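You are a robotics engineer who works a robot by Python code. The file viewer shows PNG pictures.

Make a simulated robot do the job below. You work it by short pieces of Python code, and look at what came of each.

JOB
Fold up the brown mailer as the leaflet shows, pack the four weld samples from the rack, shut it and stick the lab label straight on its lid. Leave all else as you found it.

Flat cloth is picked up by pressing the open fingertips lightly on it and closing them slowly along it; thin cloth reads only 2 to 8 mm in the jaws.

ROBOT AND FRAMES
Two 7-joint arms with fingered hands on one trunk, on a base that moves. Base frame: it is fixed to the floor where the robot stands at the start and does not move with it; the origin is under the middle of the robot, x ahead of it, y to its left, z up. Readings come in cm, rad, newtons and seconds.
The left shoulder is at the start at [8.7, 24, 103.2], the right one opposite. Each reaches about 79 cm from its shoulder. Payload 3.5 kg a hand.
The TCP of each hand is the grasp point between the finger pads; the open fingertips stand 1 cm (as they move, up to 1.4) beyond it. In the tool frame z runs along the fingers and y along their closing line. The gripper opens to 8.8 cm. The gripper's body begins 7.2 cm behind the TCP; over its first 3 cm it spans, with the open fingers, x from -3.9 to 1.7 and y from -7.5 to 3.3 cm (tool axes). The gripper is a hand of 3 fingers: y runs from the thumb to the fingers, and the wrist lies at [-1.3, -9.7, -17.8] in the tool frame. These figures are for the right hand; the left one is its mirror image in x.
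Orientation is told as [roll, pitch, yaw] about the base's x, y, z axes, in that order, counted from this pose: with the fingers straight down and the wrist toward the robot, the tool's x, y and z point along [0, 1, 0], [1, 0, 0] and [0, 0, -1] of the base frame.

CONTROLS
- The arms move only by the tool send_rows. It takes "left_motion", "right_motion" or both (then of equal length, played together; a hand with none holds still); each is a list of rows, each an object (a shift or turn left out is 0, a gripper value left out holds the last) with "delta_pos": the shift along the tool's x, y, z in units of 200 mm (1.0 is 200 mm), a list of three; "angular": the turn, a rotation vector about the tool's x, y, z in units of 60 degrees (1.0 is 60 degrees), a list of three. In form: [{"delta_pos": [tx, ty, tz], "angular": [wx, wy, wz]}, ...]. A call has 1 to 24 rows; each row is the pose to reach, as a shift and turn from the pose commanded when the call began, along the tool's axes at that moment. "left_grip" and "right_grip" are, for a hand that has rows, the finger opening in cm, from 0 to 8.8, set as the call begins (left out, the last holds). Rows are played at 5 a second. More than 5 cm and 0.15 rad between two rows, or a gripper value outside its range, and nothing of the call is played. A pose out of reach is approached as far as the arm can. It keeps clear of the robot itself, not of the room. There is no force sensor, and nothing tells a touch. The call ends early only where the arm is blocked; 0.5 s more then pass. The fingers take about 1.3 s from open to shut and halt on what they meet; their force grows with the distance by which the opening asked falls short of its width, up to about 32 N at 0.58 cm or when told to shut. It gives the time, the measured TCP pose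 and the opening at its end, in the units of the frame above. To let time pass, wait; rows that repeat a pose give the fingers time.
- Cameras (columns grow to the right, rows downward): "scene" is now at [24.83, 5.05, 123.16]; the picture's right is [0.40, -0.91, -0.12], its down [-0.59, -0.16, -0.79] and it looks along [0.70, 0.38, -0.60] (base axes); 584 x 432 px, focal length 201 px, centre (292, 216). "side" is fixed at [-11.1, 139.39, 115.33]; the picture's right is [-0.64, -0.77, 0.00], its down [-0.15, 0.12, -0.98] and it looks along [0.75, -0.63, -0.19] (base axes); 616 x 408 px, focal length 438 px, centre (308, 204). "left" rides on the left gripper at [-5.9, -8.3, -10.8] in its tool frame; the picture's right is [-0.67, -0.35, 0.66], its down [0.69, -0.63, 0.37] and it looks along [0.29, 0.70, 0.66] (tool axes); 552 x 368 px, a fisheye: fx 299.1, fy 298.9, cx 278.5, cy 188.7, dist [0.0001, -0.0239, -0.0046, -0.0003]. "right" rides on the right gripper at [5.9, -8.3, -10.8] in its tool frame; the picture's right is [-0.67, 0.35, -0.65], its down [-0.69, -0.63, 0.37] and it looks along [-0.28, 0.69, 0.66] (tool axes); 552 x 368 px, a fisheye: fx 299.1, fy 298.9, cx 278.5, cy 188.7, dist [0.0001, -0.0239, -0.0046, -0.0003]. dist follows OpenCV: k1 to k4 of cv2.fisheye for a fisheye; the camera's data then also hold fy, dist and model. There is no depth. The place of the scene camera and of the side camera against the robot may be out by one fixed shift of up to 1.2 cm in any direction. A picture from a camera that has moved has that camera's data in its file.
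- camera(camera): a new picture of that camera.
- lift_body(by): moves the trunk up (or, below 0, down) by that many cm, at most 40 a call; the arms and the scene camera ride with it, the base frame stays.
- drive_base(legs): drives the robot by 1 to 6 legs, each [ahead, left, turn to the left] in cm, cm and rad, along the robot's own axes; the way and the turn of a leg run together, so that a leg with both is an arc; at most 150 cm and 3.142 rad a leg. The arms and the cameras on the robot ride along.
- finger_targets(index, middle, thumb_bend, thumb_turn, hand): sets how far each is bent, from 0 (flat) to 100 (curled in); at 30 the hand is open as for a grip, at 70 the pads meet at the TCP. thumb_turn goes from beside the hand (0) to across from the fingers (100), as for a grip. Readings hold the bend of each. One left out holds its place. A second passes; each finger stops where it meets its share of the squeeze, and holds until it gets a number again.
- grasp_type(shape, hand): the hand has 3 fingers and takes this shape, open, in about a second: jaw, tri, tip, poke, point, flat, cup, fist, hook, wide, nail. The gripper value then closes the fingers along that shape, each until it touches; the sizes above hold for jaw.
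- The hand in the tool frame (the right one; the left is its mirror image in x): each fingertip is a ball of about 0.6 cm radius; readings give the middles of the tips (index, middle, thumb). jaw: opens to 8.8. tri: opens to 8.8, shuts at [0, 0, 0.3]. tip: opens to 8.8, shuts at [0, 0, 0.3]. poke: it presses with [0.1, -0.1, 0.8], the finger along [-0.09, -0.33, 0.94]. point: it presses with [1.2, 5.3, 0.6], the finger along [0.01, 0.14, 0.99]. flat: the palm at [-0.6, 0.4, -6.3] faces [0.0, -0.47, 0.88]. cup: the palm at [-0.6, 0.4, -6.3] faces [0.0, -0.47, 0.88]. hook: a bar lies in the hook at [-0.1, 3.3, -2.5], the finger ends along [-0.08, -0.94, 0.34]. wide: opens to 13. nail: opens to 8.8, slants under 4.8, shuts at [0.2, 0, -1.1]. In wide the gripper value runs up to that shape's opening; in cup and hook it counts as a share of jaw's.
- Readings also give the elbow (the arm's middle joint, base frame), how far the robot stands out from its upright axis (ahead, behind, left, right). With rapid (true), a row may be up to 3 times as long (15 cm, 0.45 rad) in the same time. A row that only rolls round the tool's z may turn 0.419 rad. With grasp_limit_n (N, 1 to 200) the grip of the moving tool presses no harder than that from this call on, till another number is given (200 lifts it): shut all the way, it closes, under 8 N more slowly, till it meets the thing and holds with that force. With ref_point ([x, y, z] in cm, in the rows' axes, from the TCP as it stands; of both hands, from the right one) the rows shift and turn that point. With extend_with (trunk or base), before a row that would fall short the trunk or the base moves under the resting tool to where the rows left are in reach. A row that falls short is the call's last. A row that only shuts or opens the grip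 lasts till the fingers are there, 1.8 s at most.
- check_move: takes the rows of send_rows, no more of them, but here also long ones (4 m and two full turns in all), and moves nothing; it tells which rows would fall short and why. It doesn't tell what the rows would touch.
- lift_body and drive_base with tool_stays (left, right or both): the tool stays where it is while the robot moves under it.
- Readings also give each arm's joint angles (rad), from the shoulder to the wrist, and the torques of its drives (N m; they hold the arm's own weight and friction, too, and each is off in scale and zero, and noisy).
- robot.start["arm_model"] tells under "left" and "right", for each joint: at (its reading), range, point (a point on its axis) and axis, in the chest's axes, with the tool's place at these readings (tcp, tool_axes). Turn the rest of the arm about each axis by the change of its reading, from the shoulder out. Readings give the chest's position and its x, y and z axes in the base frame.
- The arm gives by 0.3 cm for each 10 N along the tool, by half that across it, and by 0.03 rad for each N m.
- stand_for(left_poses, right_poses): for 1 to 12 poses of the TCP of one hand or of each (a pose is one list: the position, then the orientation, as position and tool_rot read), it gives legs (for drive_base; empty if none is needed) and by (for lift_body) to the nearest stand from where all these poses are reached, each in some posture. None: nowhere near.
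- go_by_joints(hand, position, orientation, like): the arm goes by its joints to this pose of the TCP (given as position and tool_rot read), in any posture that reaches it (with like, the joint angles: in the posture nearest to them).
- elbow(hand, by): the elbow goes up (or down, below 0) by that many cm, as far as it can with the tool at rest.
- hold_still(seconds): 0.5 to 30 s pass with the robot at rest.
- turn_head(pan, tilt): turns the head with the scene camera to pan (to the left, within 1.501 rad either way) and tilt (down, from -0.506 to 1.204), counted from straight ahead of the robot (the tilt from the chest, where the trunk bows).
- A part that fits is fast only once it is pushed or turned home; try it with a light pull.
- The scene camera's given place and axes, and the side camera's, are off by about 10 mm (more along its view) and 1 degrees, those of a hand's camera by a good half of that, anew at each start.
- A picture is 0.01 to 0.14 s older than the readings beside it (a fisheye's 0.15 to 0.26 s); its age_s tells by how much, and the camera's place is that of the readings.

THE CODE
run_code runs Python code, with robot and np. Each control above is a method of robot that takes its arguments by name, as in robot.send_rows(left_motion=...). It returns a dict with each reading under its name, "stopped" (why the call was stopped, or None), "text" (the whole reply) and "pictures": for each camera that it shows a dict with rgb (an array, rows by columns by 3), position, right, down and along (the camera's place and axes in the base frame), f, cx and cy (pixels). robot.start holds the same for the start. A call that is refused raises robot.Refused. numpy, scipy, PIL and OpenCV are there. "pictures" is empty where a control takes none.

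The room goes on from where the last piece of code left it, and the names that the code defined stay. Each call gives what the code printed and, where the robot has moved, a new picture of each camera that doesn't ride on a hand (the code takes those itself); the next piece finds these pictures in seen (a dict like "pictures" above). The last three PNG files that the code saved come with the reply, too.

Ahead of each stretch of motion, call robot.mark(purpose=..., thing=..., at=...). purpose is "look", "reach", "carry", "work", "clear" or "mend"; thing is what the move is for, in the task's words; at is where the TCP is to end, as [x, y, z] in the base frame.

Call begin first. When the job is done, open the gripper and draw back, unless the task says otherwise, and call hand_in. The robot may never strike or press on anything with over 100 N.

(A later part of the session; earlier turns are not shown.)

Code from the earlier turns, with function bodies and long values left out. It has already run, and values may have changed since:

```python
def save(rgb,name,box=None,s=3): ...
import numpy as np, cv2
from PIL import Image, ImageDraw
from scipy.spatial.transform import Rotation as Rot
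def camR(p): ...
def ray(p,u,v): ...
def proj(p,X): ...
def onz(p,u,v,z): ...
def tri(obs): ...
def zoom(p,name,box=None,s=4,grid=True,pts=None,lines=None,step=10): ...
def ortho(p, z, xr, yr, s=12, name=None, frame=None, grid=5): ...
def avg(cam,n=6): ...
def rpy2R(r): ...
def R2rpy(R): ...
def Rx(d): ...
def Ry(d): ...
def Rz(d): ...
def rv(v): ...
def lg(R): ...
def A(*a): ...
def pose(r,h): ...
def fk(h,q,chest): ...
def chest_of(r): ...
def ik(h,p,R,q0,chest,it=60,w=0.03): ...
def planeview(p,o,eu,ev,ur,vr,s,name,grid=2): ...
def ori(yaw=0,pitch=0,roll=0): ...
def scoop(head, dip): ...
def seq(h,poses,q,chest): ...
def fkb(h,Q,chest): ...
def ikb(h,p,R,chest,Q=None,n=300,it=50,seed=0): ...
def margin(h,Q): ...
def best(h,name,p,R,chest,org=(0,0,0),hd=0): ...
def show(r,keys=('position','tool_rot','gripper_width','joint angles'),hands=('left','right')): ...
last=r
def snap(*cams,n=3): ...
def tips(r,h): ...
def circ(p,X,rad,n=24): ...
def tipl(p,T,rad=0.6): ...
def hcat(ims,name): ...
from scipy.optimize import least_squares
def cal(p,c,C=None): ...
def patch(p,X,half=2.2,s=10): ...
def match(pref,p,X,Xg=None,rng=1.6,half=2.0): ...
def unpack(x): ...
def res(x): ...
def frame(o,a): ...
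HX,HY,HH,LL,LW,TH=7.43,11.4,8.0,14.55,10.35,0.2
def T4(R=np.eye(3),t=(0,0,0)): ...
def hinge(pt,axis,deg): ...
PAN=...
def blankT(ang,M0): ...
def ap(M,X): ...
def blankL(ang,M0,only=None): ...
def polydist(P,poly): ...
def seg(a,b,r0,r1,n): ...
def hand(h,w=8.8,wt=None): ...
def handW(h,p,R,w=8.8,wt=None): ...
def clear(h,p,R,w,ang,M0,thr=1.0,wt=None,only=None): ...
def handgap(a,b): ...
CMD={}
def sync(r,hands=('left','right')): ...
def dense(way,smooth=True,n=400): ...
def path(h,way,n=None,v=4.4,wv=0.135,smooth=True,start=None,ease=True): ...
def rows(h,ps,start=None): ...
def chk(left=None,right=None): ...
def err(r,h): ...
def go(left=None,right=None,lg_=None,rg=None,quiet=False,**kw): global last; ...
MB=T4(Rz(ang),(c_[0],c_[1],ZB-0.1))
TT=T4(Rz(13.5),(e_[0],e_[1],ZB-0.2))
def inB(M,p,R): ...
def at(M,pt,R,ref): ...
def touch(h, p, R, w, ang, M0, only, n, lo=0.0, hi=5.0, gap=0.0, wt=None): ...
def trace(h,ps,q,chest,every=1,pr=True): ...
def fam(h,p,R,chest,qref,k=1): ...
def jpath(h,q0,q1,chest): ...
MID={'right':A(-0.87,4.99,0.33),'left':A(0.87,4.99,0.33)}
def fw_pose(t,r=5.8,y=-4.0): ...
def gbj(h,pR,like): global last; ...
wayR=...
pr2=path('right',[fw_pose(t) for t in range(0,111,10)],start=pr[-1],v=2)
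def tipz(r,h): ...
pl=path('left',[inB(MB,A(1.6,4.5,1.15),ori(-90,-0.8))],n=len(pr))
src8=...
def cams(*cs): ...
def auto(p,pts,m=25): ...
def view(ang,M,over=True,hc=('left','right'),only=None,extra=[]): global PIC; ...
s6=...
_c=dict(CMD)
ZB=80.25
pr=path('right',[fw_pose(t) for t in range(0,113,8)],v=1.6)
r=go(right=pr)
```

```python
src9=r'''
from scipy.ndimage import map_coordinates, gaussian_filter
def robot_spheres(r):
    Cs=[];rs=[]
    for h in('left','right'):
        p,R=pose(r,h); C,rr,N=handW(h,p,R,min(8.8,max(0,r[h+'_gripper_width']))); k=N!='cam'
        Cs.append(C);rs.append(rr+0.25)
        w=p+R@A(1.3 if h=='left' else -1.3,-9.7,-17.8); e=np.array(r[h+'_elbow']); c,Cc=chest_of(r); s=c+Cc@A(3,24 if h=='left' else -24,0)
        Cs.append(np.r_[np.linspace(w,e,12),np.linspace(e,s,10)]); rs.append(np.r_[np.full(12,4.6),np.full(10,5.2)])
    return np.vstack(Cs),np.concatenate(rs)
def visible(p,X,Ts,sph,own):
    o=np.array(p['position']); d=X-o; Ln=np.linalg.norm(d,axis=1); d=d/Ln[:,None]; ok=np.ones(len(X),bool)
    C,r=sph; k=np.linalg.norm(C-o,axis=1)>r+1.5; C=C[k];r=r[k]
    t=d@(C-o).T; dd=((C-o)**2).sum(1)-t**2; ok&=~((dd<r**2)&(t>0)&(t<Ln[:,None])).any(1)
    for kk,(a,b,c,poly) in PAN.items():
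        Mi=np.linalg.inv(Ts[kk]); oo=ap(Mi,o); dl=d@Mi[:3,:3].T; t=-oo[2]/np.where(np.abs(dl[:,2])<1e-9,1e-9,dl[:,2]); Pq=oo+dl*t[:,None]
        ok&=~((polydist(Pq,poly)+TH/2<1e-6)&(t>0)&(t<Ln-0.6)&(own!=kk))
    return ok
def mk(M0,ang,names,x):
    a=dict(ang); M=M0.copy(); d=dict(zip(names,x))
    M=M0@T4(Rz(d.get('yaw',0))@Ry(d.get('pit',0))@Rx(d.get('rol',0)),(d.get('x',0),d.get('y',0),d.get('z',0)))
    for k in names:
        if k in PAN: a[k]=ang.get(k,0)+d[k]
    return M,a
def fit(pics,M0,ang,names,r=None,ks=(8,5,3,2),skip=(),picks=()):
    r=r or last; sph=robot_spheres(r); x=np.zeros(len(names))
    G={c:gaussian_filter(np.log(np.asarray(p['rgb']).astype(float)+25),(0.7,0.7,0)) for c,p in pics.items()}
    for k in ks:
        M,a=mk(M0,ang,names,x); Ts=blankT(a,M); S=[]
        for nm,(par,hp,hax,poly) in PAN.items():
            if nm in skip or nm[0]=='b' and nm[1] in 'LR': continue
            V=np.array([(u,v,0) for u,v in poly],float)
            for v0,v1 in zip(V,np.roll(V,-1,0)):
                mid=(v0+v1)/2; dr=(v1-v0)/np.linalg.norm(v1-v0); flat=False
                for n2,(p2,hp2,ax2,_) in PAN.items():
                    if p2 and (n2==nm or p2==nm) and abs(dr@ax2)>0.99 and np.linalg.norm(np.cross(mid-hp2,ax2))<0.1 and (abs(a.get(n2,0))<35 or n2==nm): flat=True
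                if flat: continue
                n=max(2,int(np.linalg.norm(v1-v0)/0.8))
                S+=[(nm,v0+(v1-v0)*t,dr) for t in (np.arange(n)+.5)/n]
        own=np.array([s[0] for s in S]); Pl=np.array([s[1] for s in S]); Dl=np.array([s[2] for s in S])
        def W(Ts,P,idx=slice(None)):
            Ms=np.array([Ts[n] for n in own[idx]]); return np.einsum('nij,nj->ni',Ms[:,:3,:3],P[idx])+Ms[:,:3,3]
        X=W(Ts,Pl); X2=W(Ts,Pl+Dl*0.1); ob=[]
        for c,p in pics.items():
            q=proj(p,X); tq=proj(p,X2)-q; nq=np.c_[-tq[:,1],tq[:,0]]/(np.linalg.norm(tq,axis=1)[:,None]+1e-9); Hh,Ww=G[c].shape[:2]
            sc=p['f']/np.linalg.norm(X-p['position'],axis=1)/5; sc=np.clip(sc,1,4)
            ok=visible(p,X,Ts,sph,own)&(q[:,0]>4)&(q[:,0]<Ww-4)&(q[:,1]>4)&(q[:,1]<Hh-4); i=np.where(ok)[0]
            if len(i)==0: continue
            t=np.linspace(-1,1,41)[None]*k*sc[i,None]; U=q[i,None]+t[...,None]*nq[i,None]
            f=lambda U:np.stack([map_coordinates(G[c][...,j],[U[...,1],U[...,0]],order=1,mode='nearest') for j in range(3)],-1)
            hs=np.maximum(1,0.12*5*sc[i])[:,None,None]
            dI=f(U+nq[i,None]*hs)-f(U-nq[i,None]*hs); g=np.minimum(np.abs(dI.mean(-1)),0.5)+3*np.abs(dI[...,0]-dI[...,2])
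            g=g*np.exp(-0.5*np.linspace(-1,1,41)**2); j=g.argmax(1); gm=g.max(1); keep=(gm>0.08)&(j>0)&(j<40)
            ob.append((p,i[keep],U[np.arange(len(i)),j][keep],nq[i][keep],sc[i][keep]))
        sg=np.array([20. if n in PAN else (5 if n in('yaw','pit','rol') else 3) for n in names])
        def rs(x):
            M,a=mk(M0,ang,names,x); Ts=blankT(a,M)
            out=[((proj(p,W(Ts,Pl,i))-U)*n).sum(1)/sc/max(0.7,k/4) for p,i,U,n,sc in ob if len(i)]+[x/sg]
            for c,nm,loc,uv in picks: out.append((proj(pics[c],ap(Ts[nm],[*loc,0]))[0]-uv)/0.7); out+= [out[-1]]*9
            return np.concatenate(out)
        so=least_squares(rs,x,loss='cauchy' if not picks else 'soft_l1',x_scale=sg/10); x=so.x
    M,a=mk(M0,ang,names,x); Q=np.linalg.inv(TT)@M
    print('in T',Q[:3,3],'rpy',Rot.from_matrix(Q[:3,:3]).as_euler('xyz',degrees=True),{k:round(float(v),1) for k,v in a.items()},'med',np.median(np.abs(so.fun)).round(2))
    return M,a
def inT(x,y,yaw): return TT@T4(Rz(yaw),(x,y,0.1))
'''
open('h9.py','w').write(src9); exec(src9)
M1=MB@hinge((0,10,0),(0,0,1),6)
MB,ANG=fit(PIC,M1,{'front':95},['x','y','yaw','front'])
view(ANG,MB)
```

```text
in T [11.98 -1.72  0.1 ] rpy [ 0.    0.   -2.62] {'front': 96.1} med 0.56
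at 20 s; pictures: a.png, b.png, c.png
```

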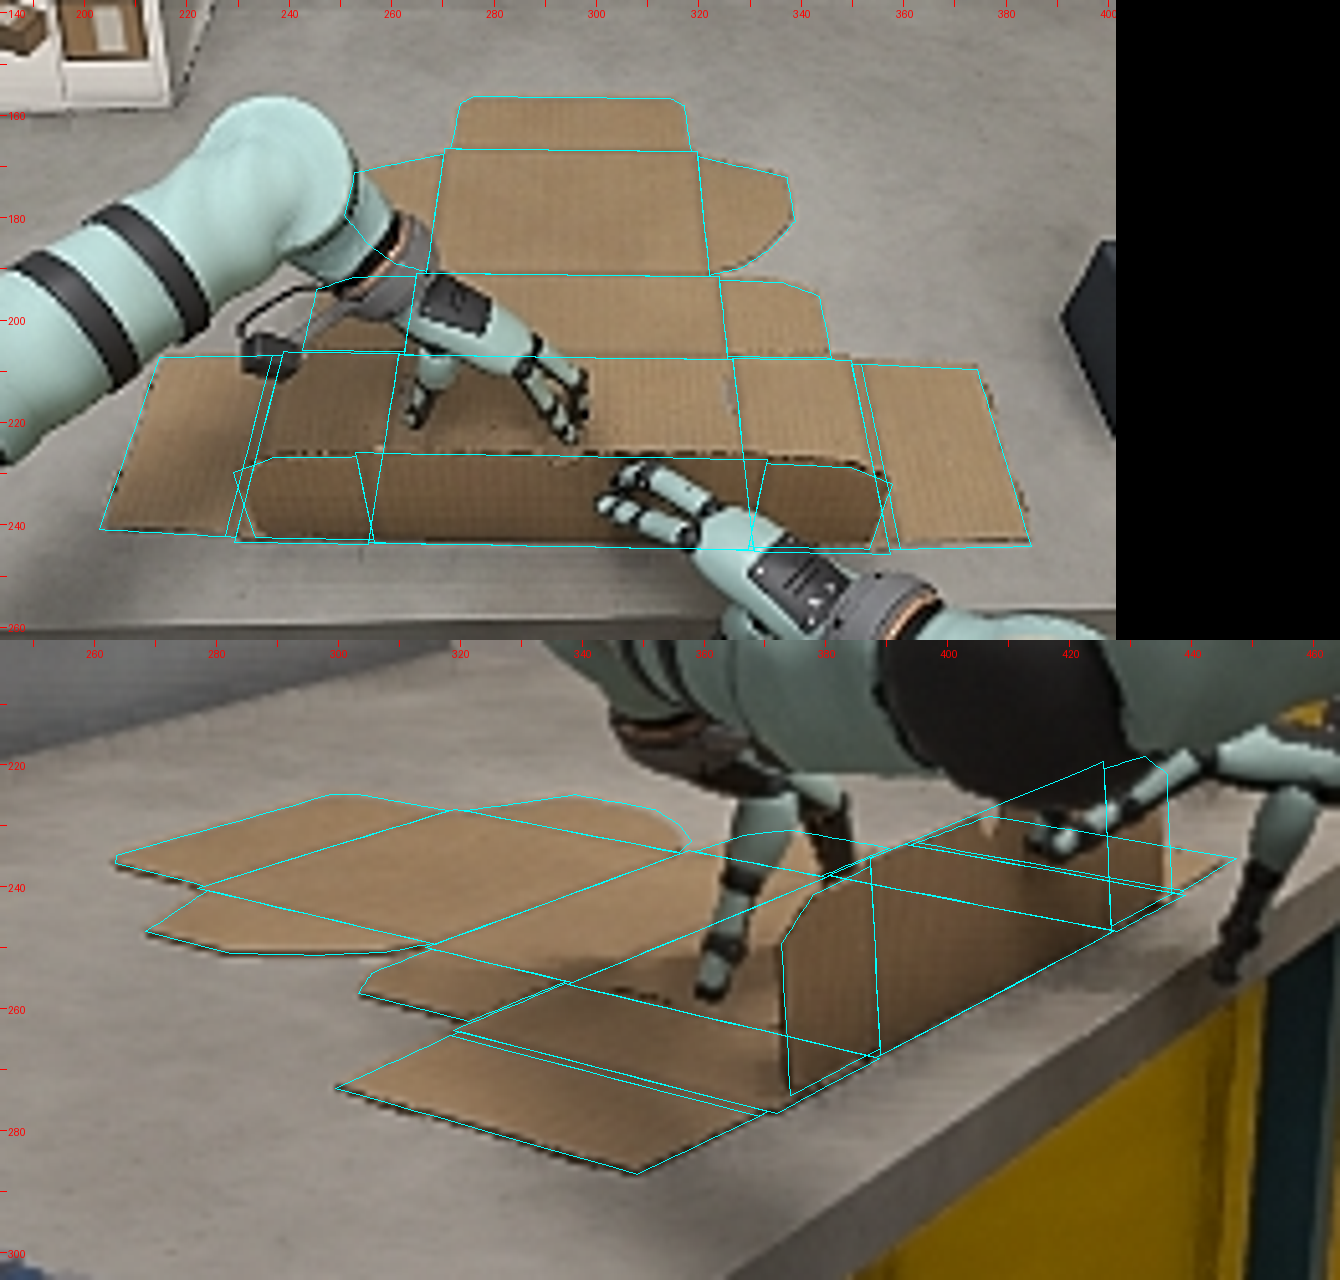

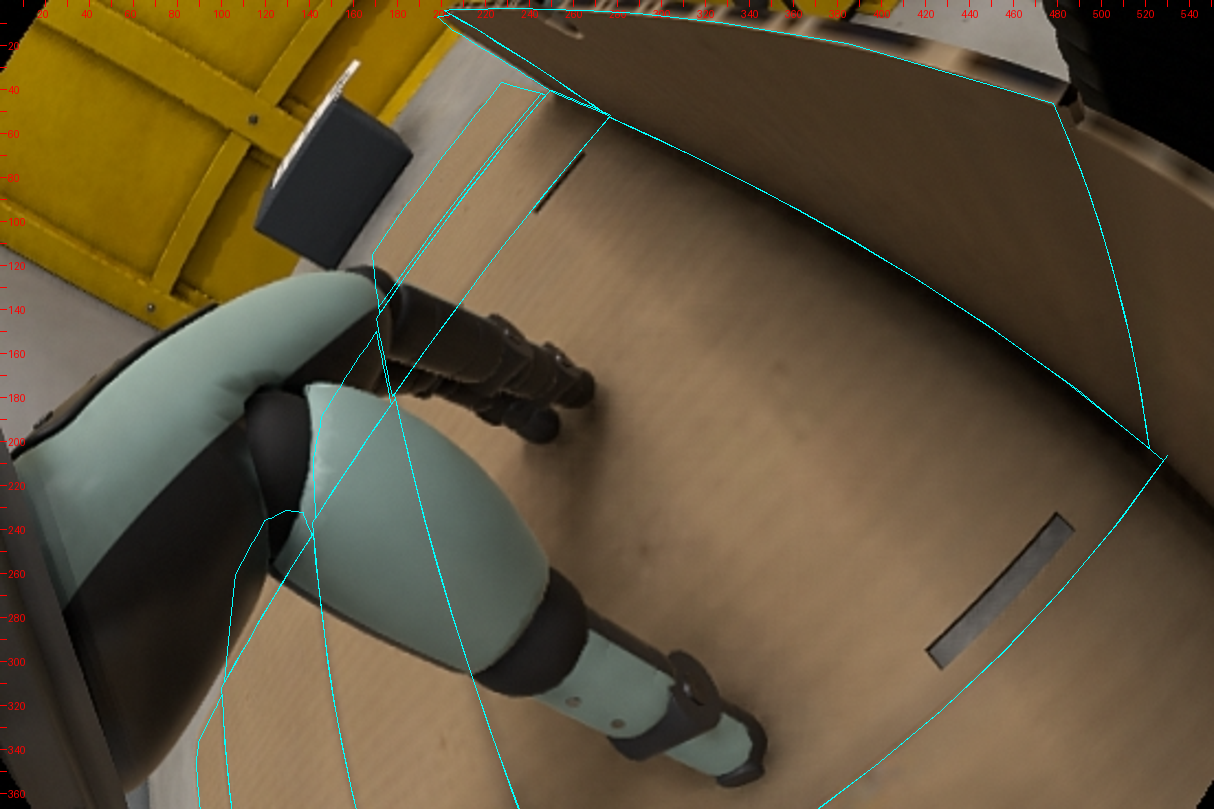

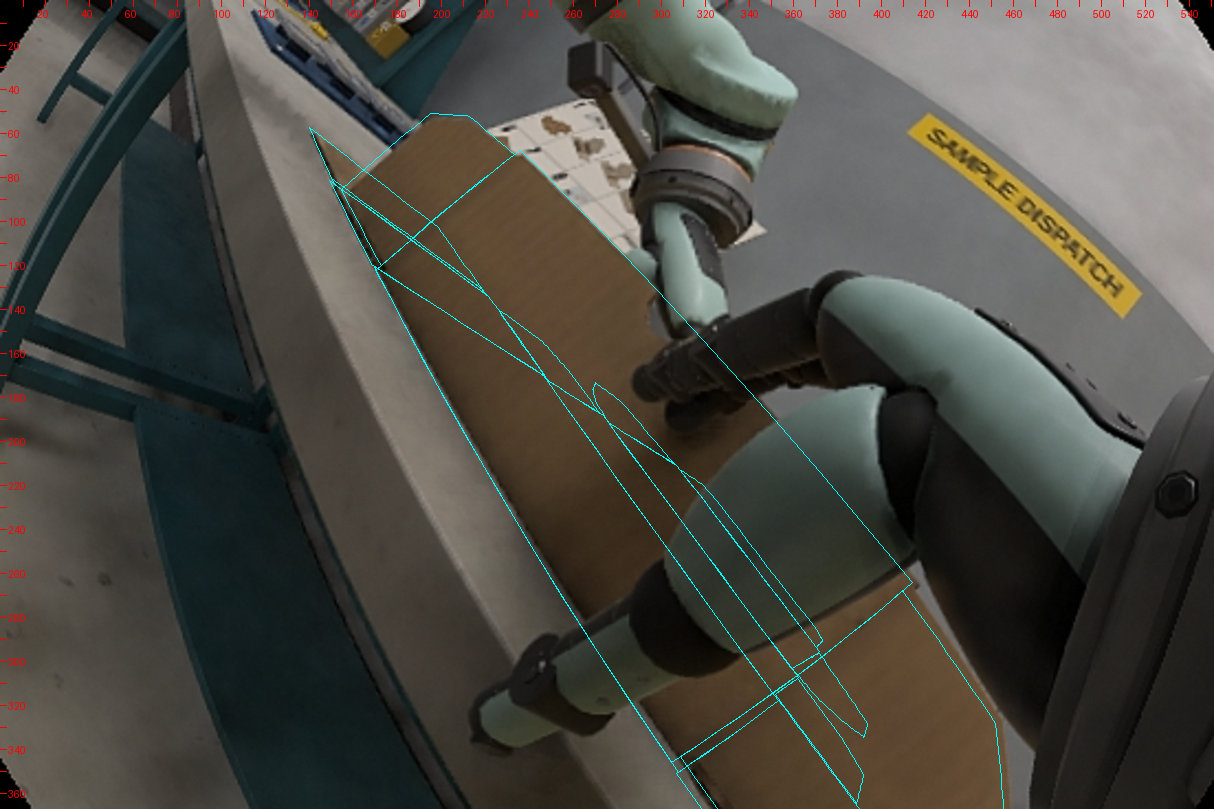

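```python
Mi=np.linalg.inv(MB)
print('left tips',ap(Mi,tips(last,'left'))); print('right tips',ap(Mi,tips(last,'right')))
print(clear('right',*pose(last,'right'),8.8,ANG,MB,2))
Rn=MB[:3,:3].T@CMD['right'][1]; print(np.degrees(R2rpy(Rn)))
def fw2(t,r=5.7,y=-3.0):
    c,s=np.cos(np.radians(t)),np.sin(np.radians(t)); e=A(-c,0,s); n=A(-s,0,-c)
    R=ori(45,np.interp(t,[96,120],[-34,-18]))
    p,R=at(MB,A(-HX,y,0)+r*e,R,MID['right'])
    return touch('right',p,R,8.8,{'front':t},MB,['front','eFR'],MB[:3,:3]@n)
for t in (96,104,112,121):
    p,R=fw2(t); print(t,ap(Mi,p+R@MID['right']),clear('right',p,R,8.8,{'front':t},MB,1.5),clear('left',*CMD['left'],8.8,{'front':t},MB,1.5),handgap((*CMD['left'],8.8),(p,R,8.8)))
```

```text
left tips [[-0.22 -0.29  0.92]
 [ 1.16 -0.5   0.86]
 [ 1.09  9.58  0.77]]
right tips [[ -8.54  -2.45   6.02]
 [ -7.42  -3.32   5.99]
 [-13.89  -8.61   0.3 ]]
{'front': (-0.03, 'middle'), 'table': (1.73, 'thumb')}
[  0.   -35.    45.09]
96 [-7.48 -3.    5.74] {'front': (-0.03, 'middle')} {'base': (-0.29, 'middle'), 'sL': (1.16, 'thumb'), 'table': (-0.09, 'middle')} (7.2, 'index', 'middle')
104 [-6.68 -3.    5.69] {'front': (-0.03, 'middle')} {'base': (-0.29, 'middle'), 'sL': (1.16, 'thumb'), 'table': (-0.09, 'middle')} (6.6, 'index', 'middle')
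112 [-5.9  -3.    5.53] {'front': (-0.03, 'middle')} {'base': (-0.29, 'middle'), 'sL': (1.16, 'thumb'), 'table': (-0.09, 'middle')} (5.9, 'index', 'middle')
121 [-5.05 -3.    5.22] {'front': (-0.03, 'middle')} {'base': (-0.29, 'middle'), 'sL': (1.16, 'thumb'), 'table': (-0.09, 'middle')} (5.2, 'index', 'middle')
at 20 s; pictures: none, as the robot has not moved
```

```python
robot.mark(purpose='work',thing='front wall of the brown mailer',at=[float(x) for x in fw2(121)[0]])
p,R=CMD['left']
r=go([(p-A(0,0,0.25),R),(p-A(0,0,0.5),R)]); print(tipz(r,'left'),r['left_joint torques'],r['left_bend'])
pr=path('right',[fw2(t,5.9) for t in (104,112,121)],n=4)
r=go(right=pr); print(err(r,'left'),r['right_joint torques'],r['left_joint torques'])
PIC=cams('scene','side','left','right')
MB,ANG=fit(PIC,MB,{'front':118},['x','y','yaw','front'])
view(ANG,MB)
```

```text
left t 21.1 err [ 0.04 -0.17  0.64] [-0.87 -0.5   0.1 ] w 8.12 q [1.114, 0.461, -0.838, 1.072, 2.009, -1.449, -0.73] tips [[-0.55, 4.9, 0.18], [0.84, 5.06, 0.24], [-0.01, -5.14, 0.09]]
[80.9  80.86 80.7 ] [5.68, 1.79, -1.0, 0.69, -1.0, -1.39, -0.01] [30.0, 30.0, 35.0, 98.0]
right t 22.7 err [-0.   -0.04  0.28] [ 0.2  -0.4  -0.14] w 8.71 q [0.265, 0.243, -0.33, 2.15, 0.867, -1.415, 0.251] tips [[0.51, 4.92, 0.16], [-0.92, 4.86, 0.34], [-0.01, -5.03, 0.11]]
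(array([ 0.08, -0.02,  0.72]), array([-0.87, -0.5 ,  0.21])) [7.75, -1.08, 2.57, 3.87, -0.31, 0.37, -0.07] [5.03, 1.28, -1.59, 0.66, -0.97, -1.33, -0.02]
in T [11.96 -1.77  0.1 ] rpy [ 0.    0.   -2.36] {'front': 117.9} med 0.54
at 25 s; pictures: scene, side, a.png, b.png, c.png
```

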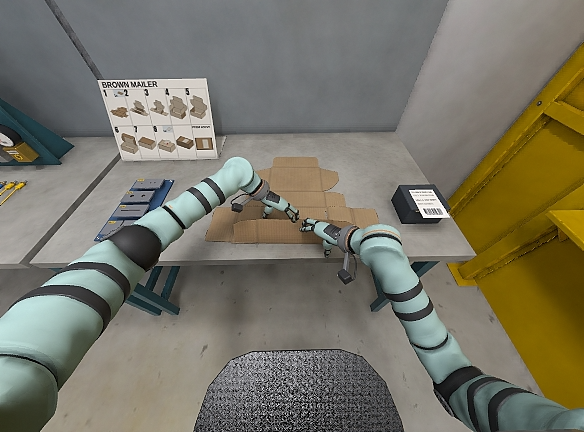

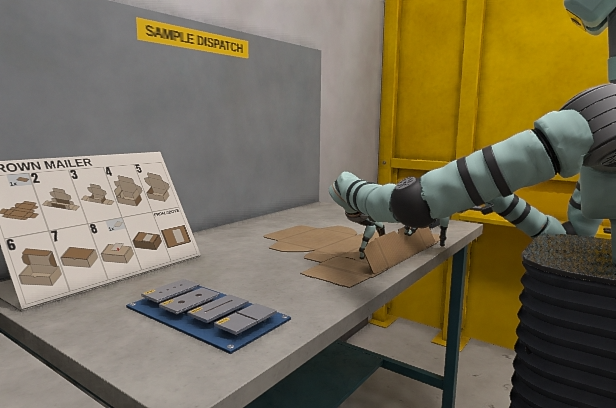

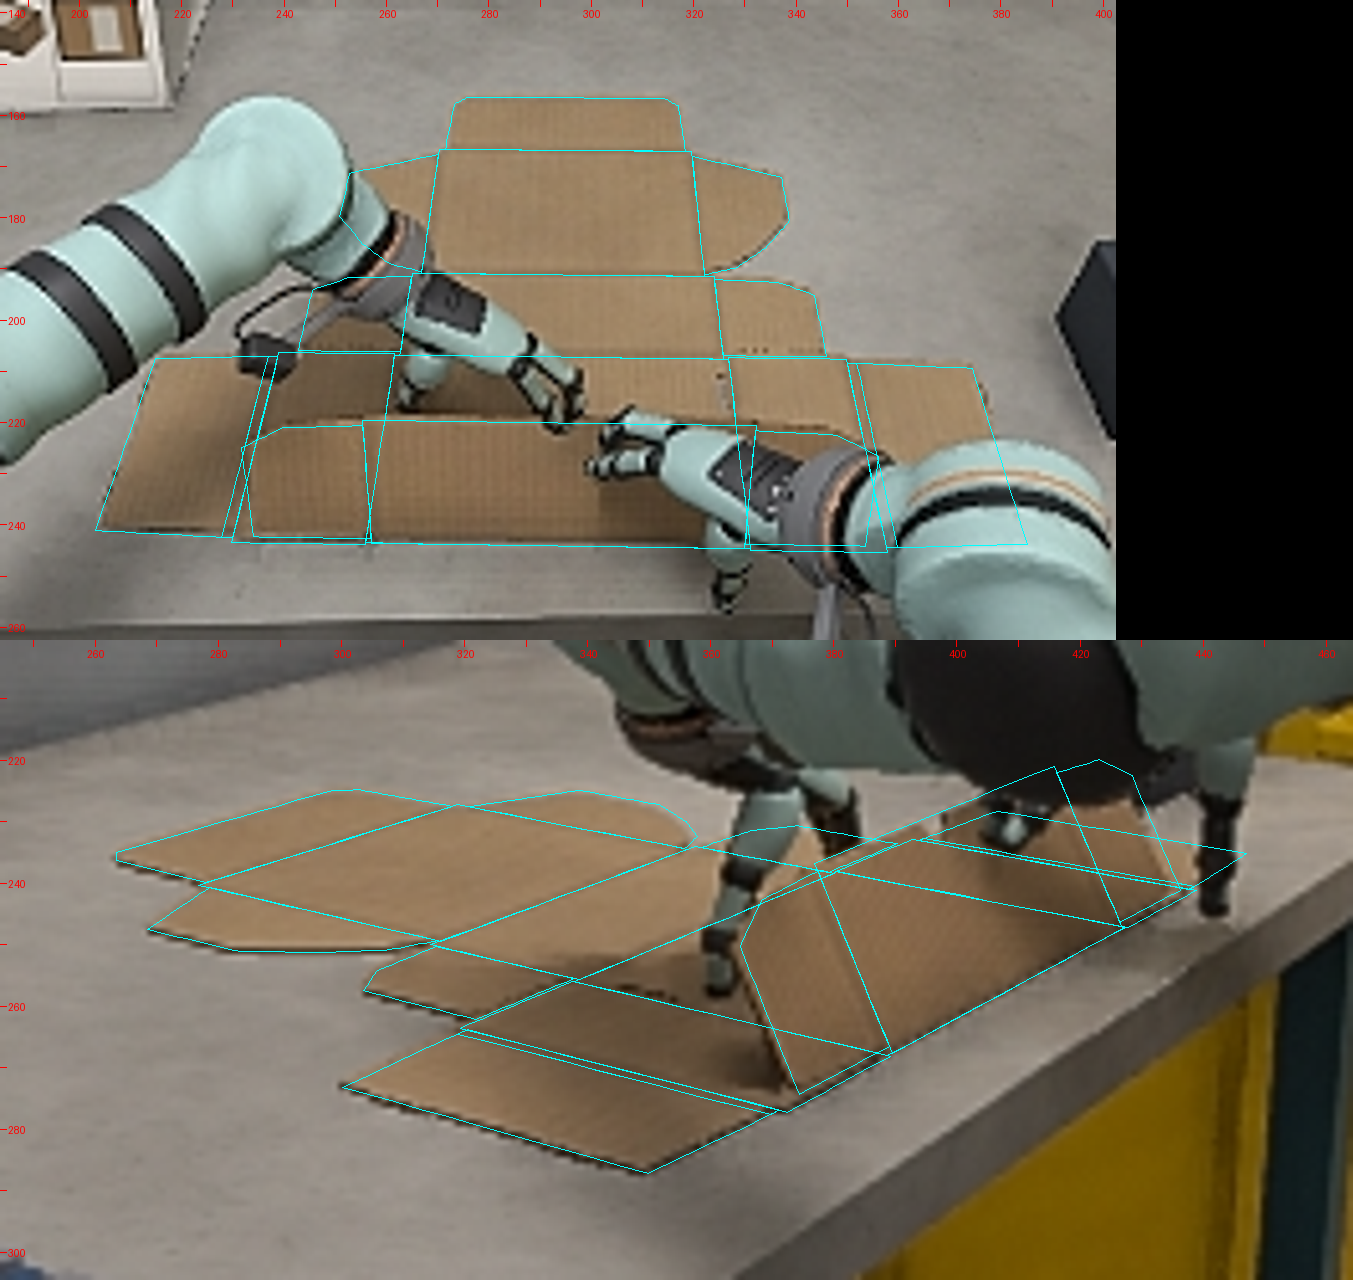

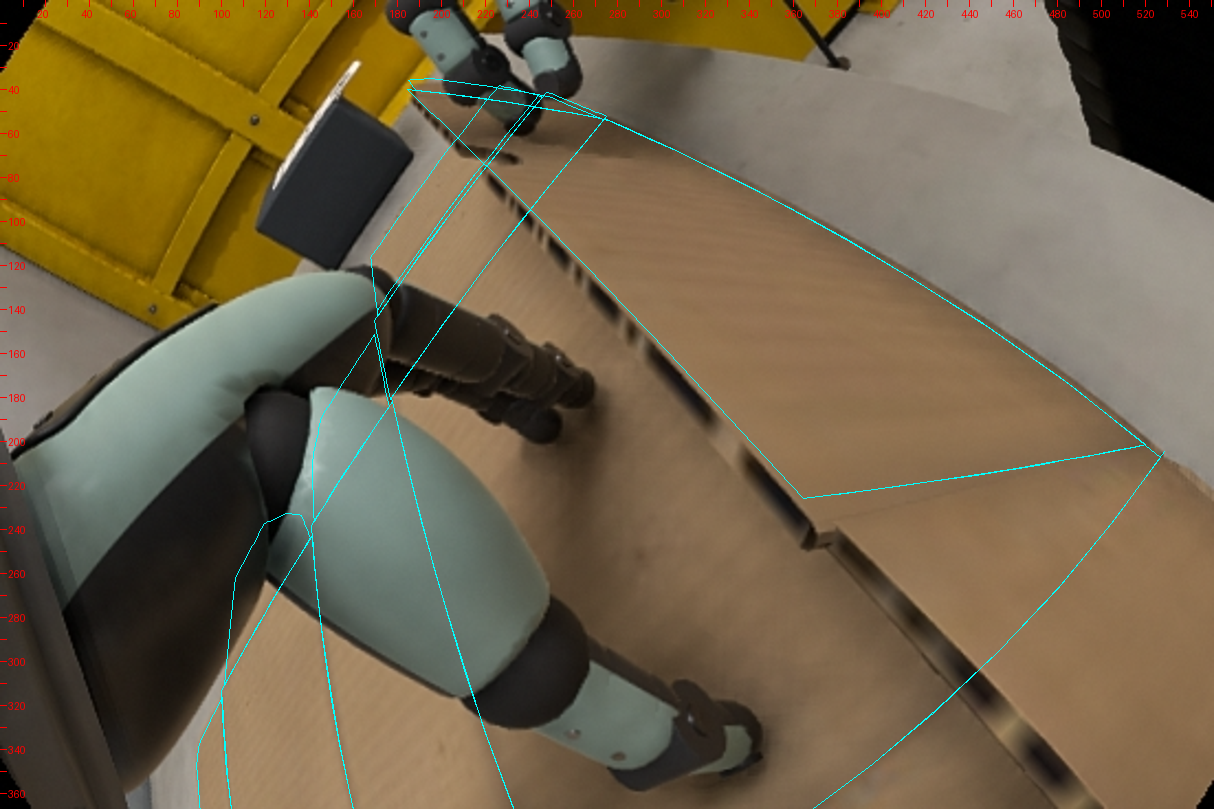

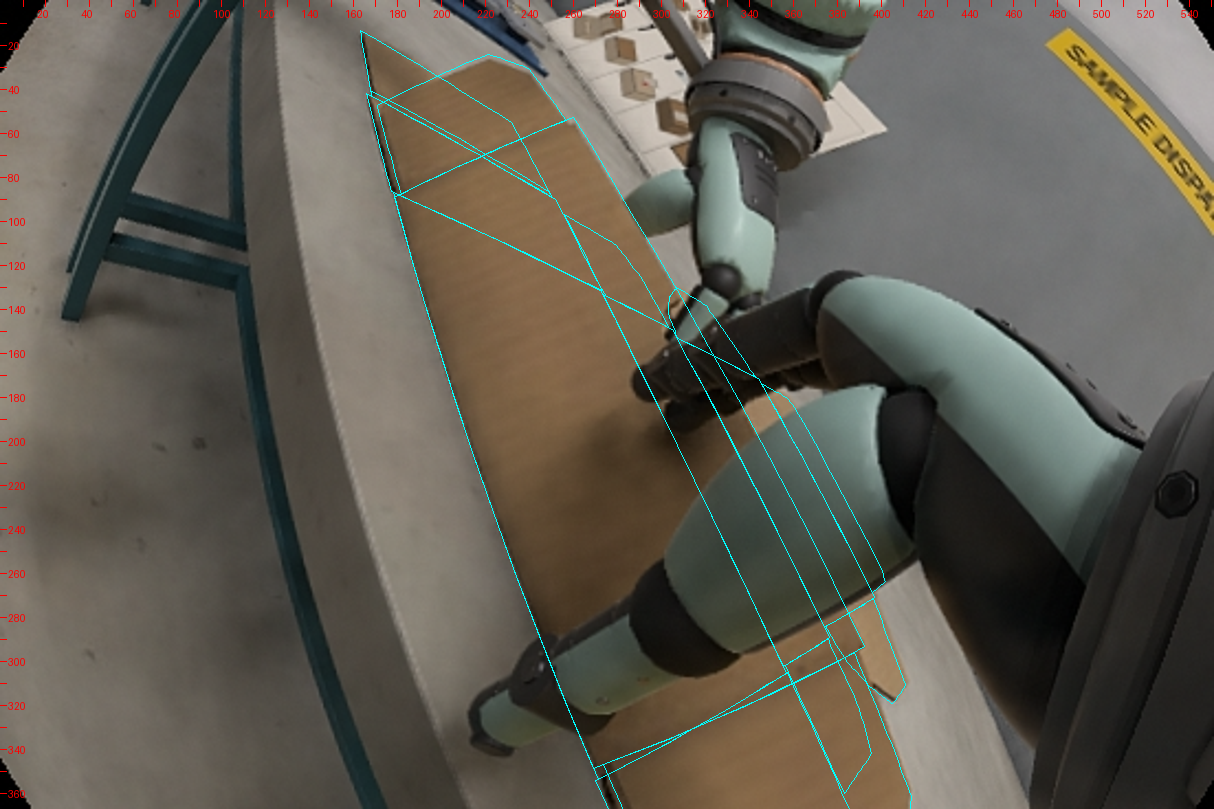

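```python
pr=path('right',[fw2(100,5.9),(fw2(85,6.2)[0],fw2(85,6.2)[1]),at(MB,A(-11.5,-4.5,7.0),ori(45,-30),MID['right'])],n=6)
robot.mark(purpose='clear',thing='front wall of the brown mailer',at=[float(x) for x in pr[-1][0]])
r=go(right=pr); print(err(r,'left'),r['right_joint torques'],r['left_joint torques'])
view({'front':90},MB)
```

```text
right t 27.3 err [-0.04  0.03  0.14] [ 0.05  0.14 -0.19] w 8.78 q [-0.044, 0.305, -0.353, 2.346, 0.796, -1.056, 0.03] tips [[0.51, 4.92, 0.16], [-0.99, 4.92, 0.36], [-0.01, -5.03, 0.11]]
(array([ 0.16, -0.09,  0.72]), array([-0.77, -0.37,  0.04])) [3.22, 0.25, 1.47, 4.68, 0.26, 0.27, -0.06] [5.46, 2.04, -1.65, 0.29, -1.27, -1.44, 0.08]
at 28 s; pictures: scene, side, a.png, b.png, c.png
```

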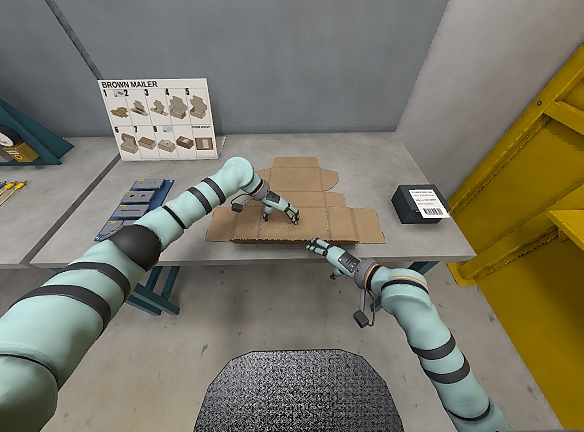

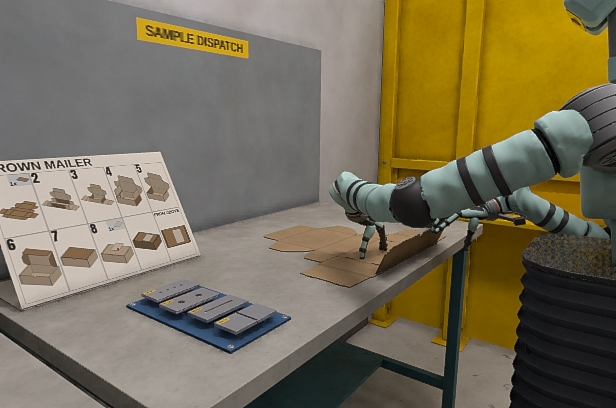

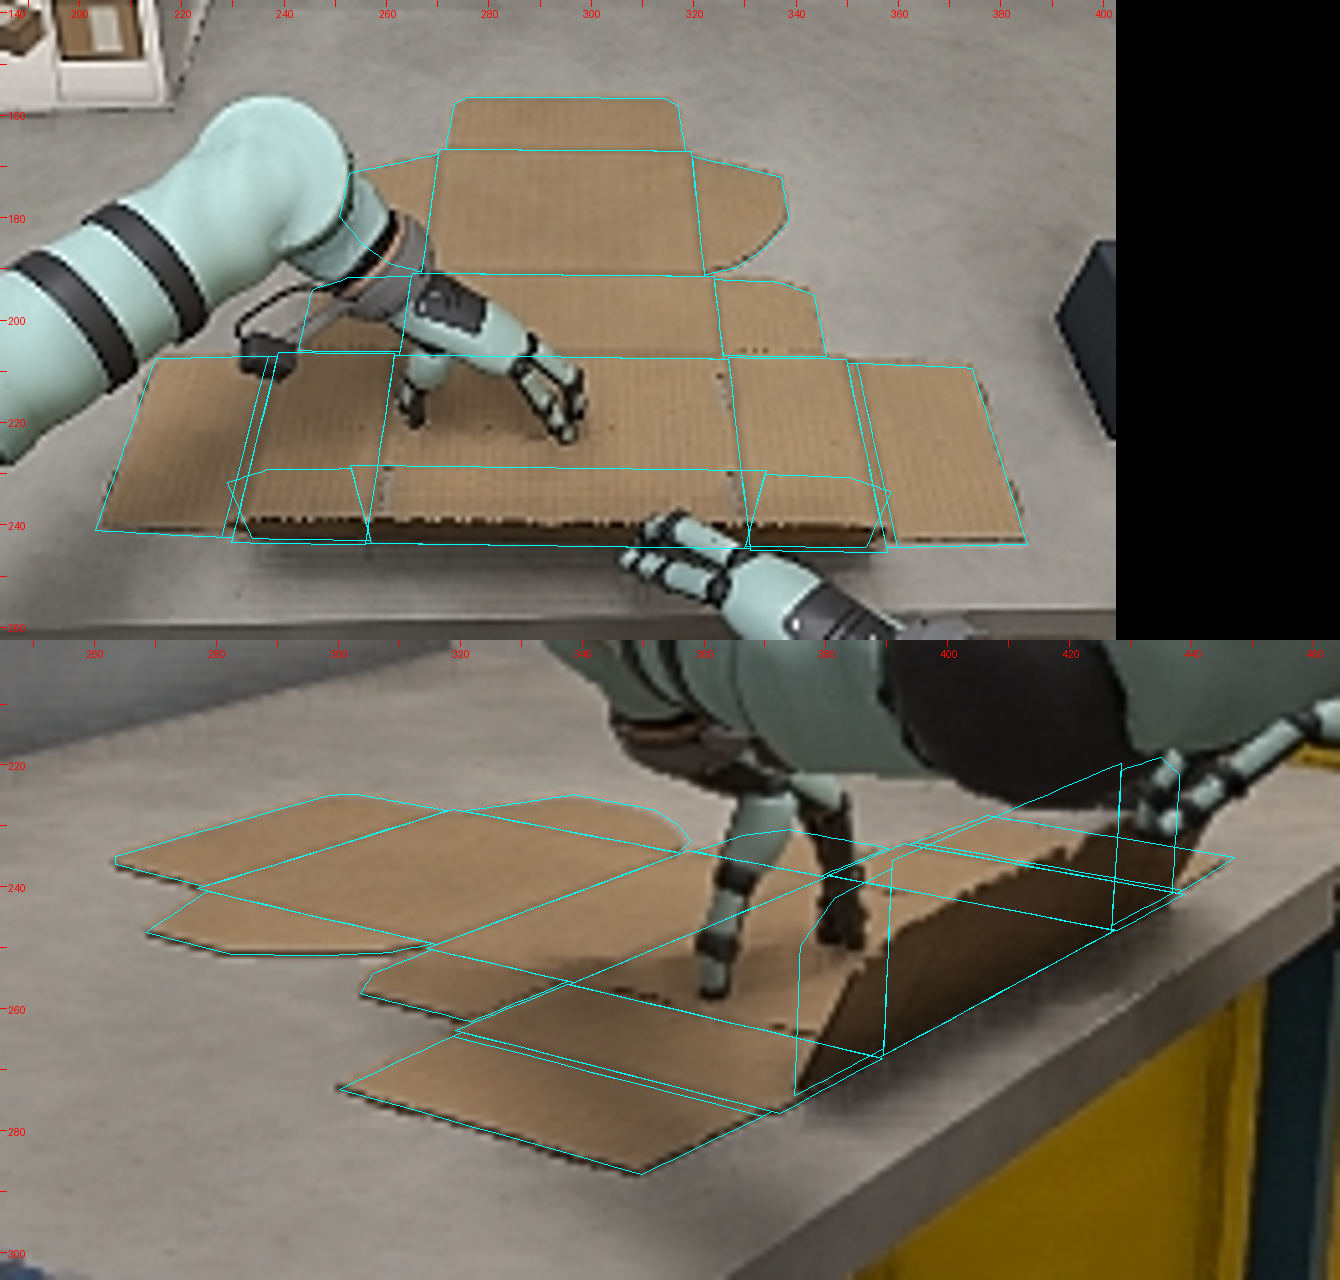

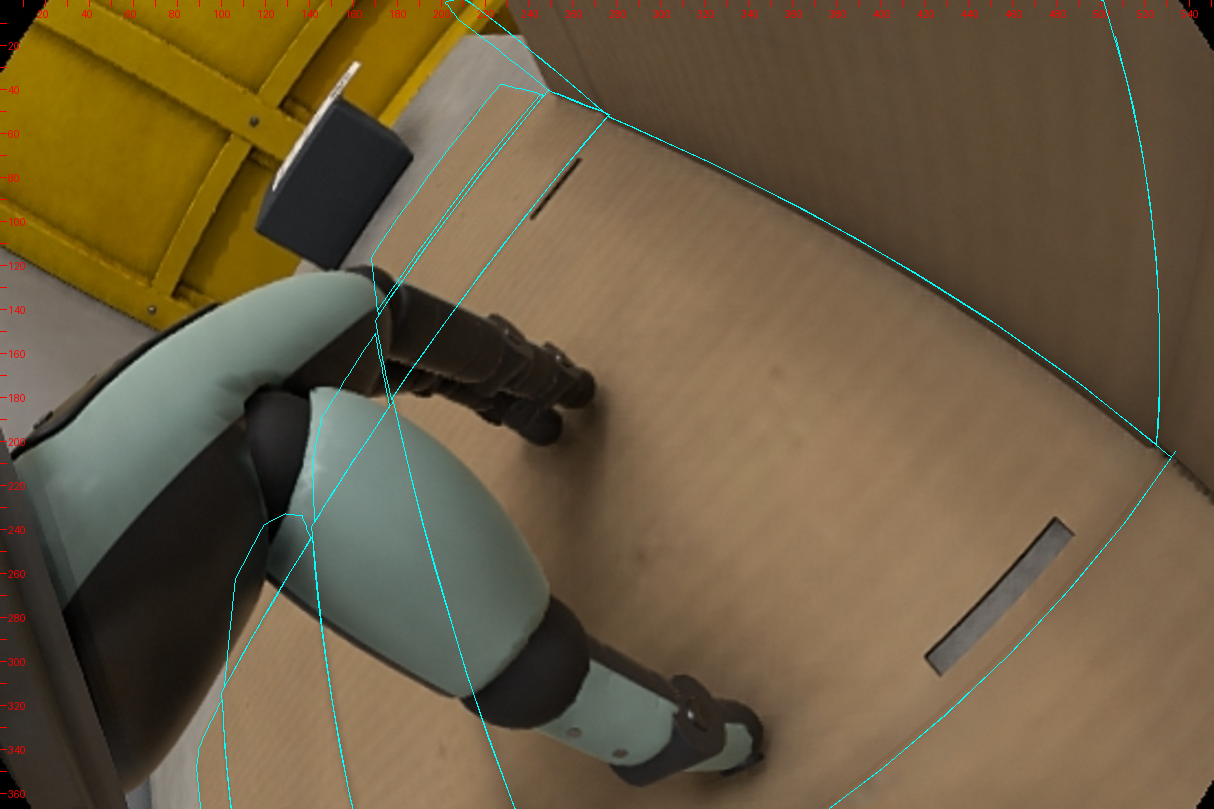

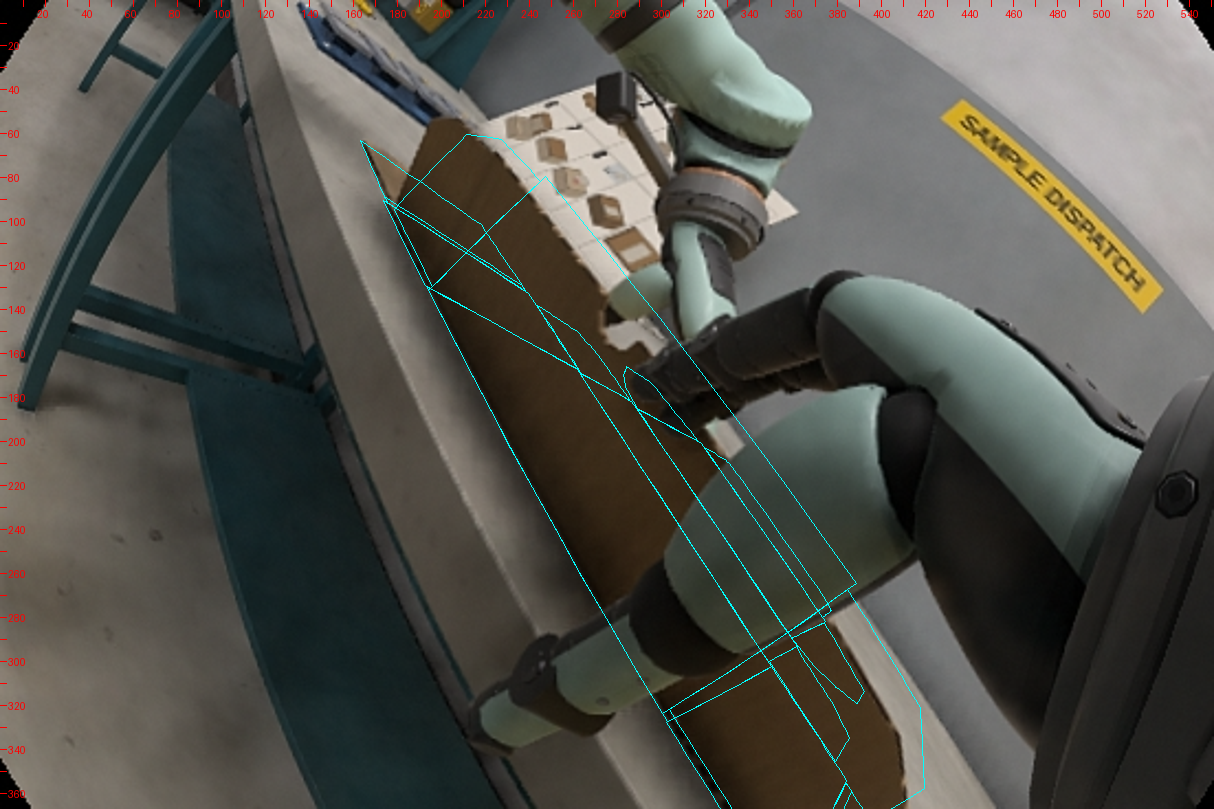

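```python
MB,ANG=fit(PIC,MB,{'front':66},['x','y','yaw','front'])
print(clear('right',*pose(last,'right'),8.8,ANG,MB,2))
a=zoom(PIC['right'],'a.png',(240,130,380,240),8); 
```

```text
in T [12.09 -1.74  0.1 ] rpy [ 0.    0.   -2.32] {'front': 66.8} med 0.42
{'front': (0.43, 'middle')}
at 28 s; pictures: a.png
```

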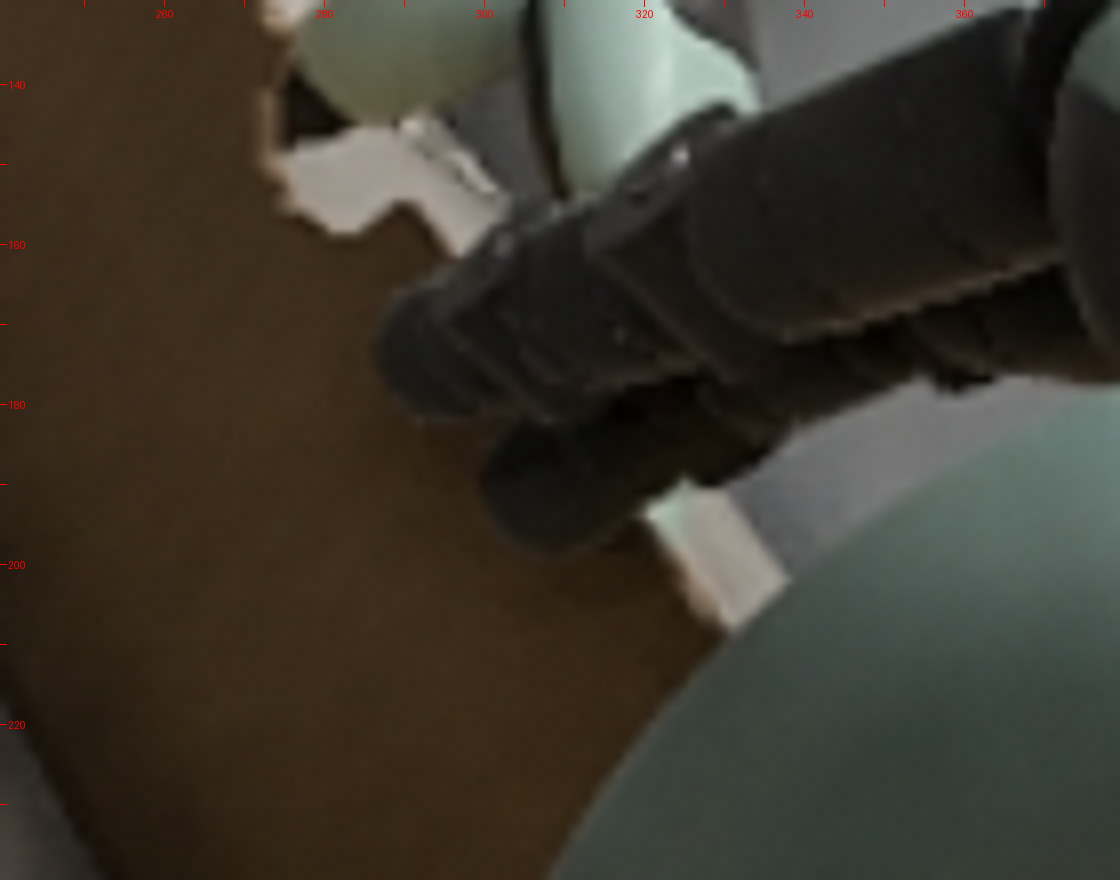

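```python
Mi=np.linalg.inv(MB); p,R=CMD['left']; print(ap(Mi,p))
Rh=ori(-90,-0.5)
pl=path('left',[(p+A(0,0,1.3),R),inB(MB,A(4.0,3.5,1.6),Rh),inB(MB,A(4.0,3.5,0.35),Rh)],n=7)
pr=path('right',[at(MB,A(-13.3,-4,6.3),ori(46,-34),MID['right']),at(MB,A(-13.6,-1.0,4.6),ori(48,-42),MID['right'])],n=7)
for p,R in pr: print(clear('right',p,R,8.8,{'front':58},MB,1.5))
robot.mark(purpose='reach',thing='base and front wall of the brown mailer',at=[float(x) for x in pl[-1][0]])
r=go(pl,pr); print(r['left_joint torques'],r['left_bend'],tipz(r,'left'))
PIC=cams('scene','side','left','right')
MB,ANG=fit(PIC,MB,{'front':62},['x','y','yaw','front'])
print(clear('right',*pose(last,'right'),8.8,ANG,MB,2))
view(ANG,MB)
```

```text
[0.68 4.6  0.15]
{'front': (-0.17, 'middle')}
{'front': (0.75, 'middle')}
{'front': (1.22, 'middle')}
{}
{}
{}
{}
left t 31.1 err [ 0.04 -0.03  0.65] [-0.83 -0.34 -0.24] w 8.24 q [1.187, 0.372, -0.82, 0.866, 1.984, -1.417, -0.759] tips [[-0.55, 4.9, 0.18], [0.85, 4.99, 0.33], [-0.03, -5.06, 0.09]]
right t 31.1 err [-0.09  0.01  0.03] [0.09 0.04 0.2 ] w 8.78 q [-0.108, 0.358, -0.501, 2.168, 0.826, -0.51, -0.375] tips [[0.51, 4.92, 0.16], [-0.99, 4.92, 0.36], [-0.01, -5.03, 0.11]]
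[8.11, 1.53, 0.1, 1.61, -0.75, -0.41, 0.08] [30.0, 30.0, 34.0, 97.0] [81.09 80.94 80.94]
in T [12.1  -1.79  0.1 ] rpy [ 0.   0.  -2.3] {'front': 67.1} med 0.43
{}
at 31 s; pictures: scene, side, a.png, b.png, c.png
```

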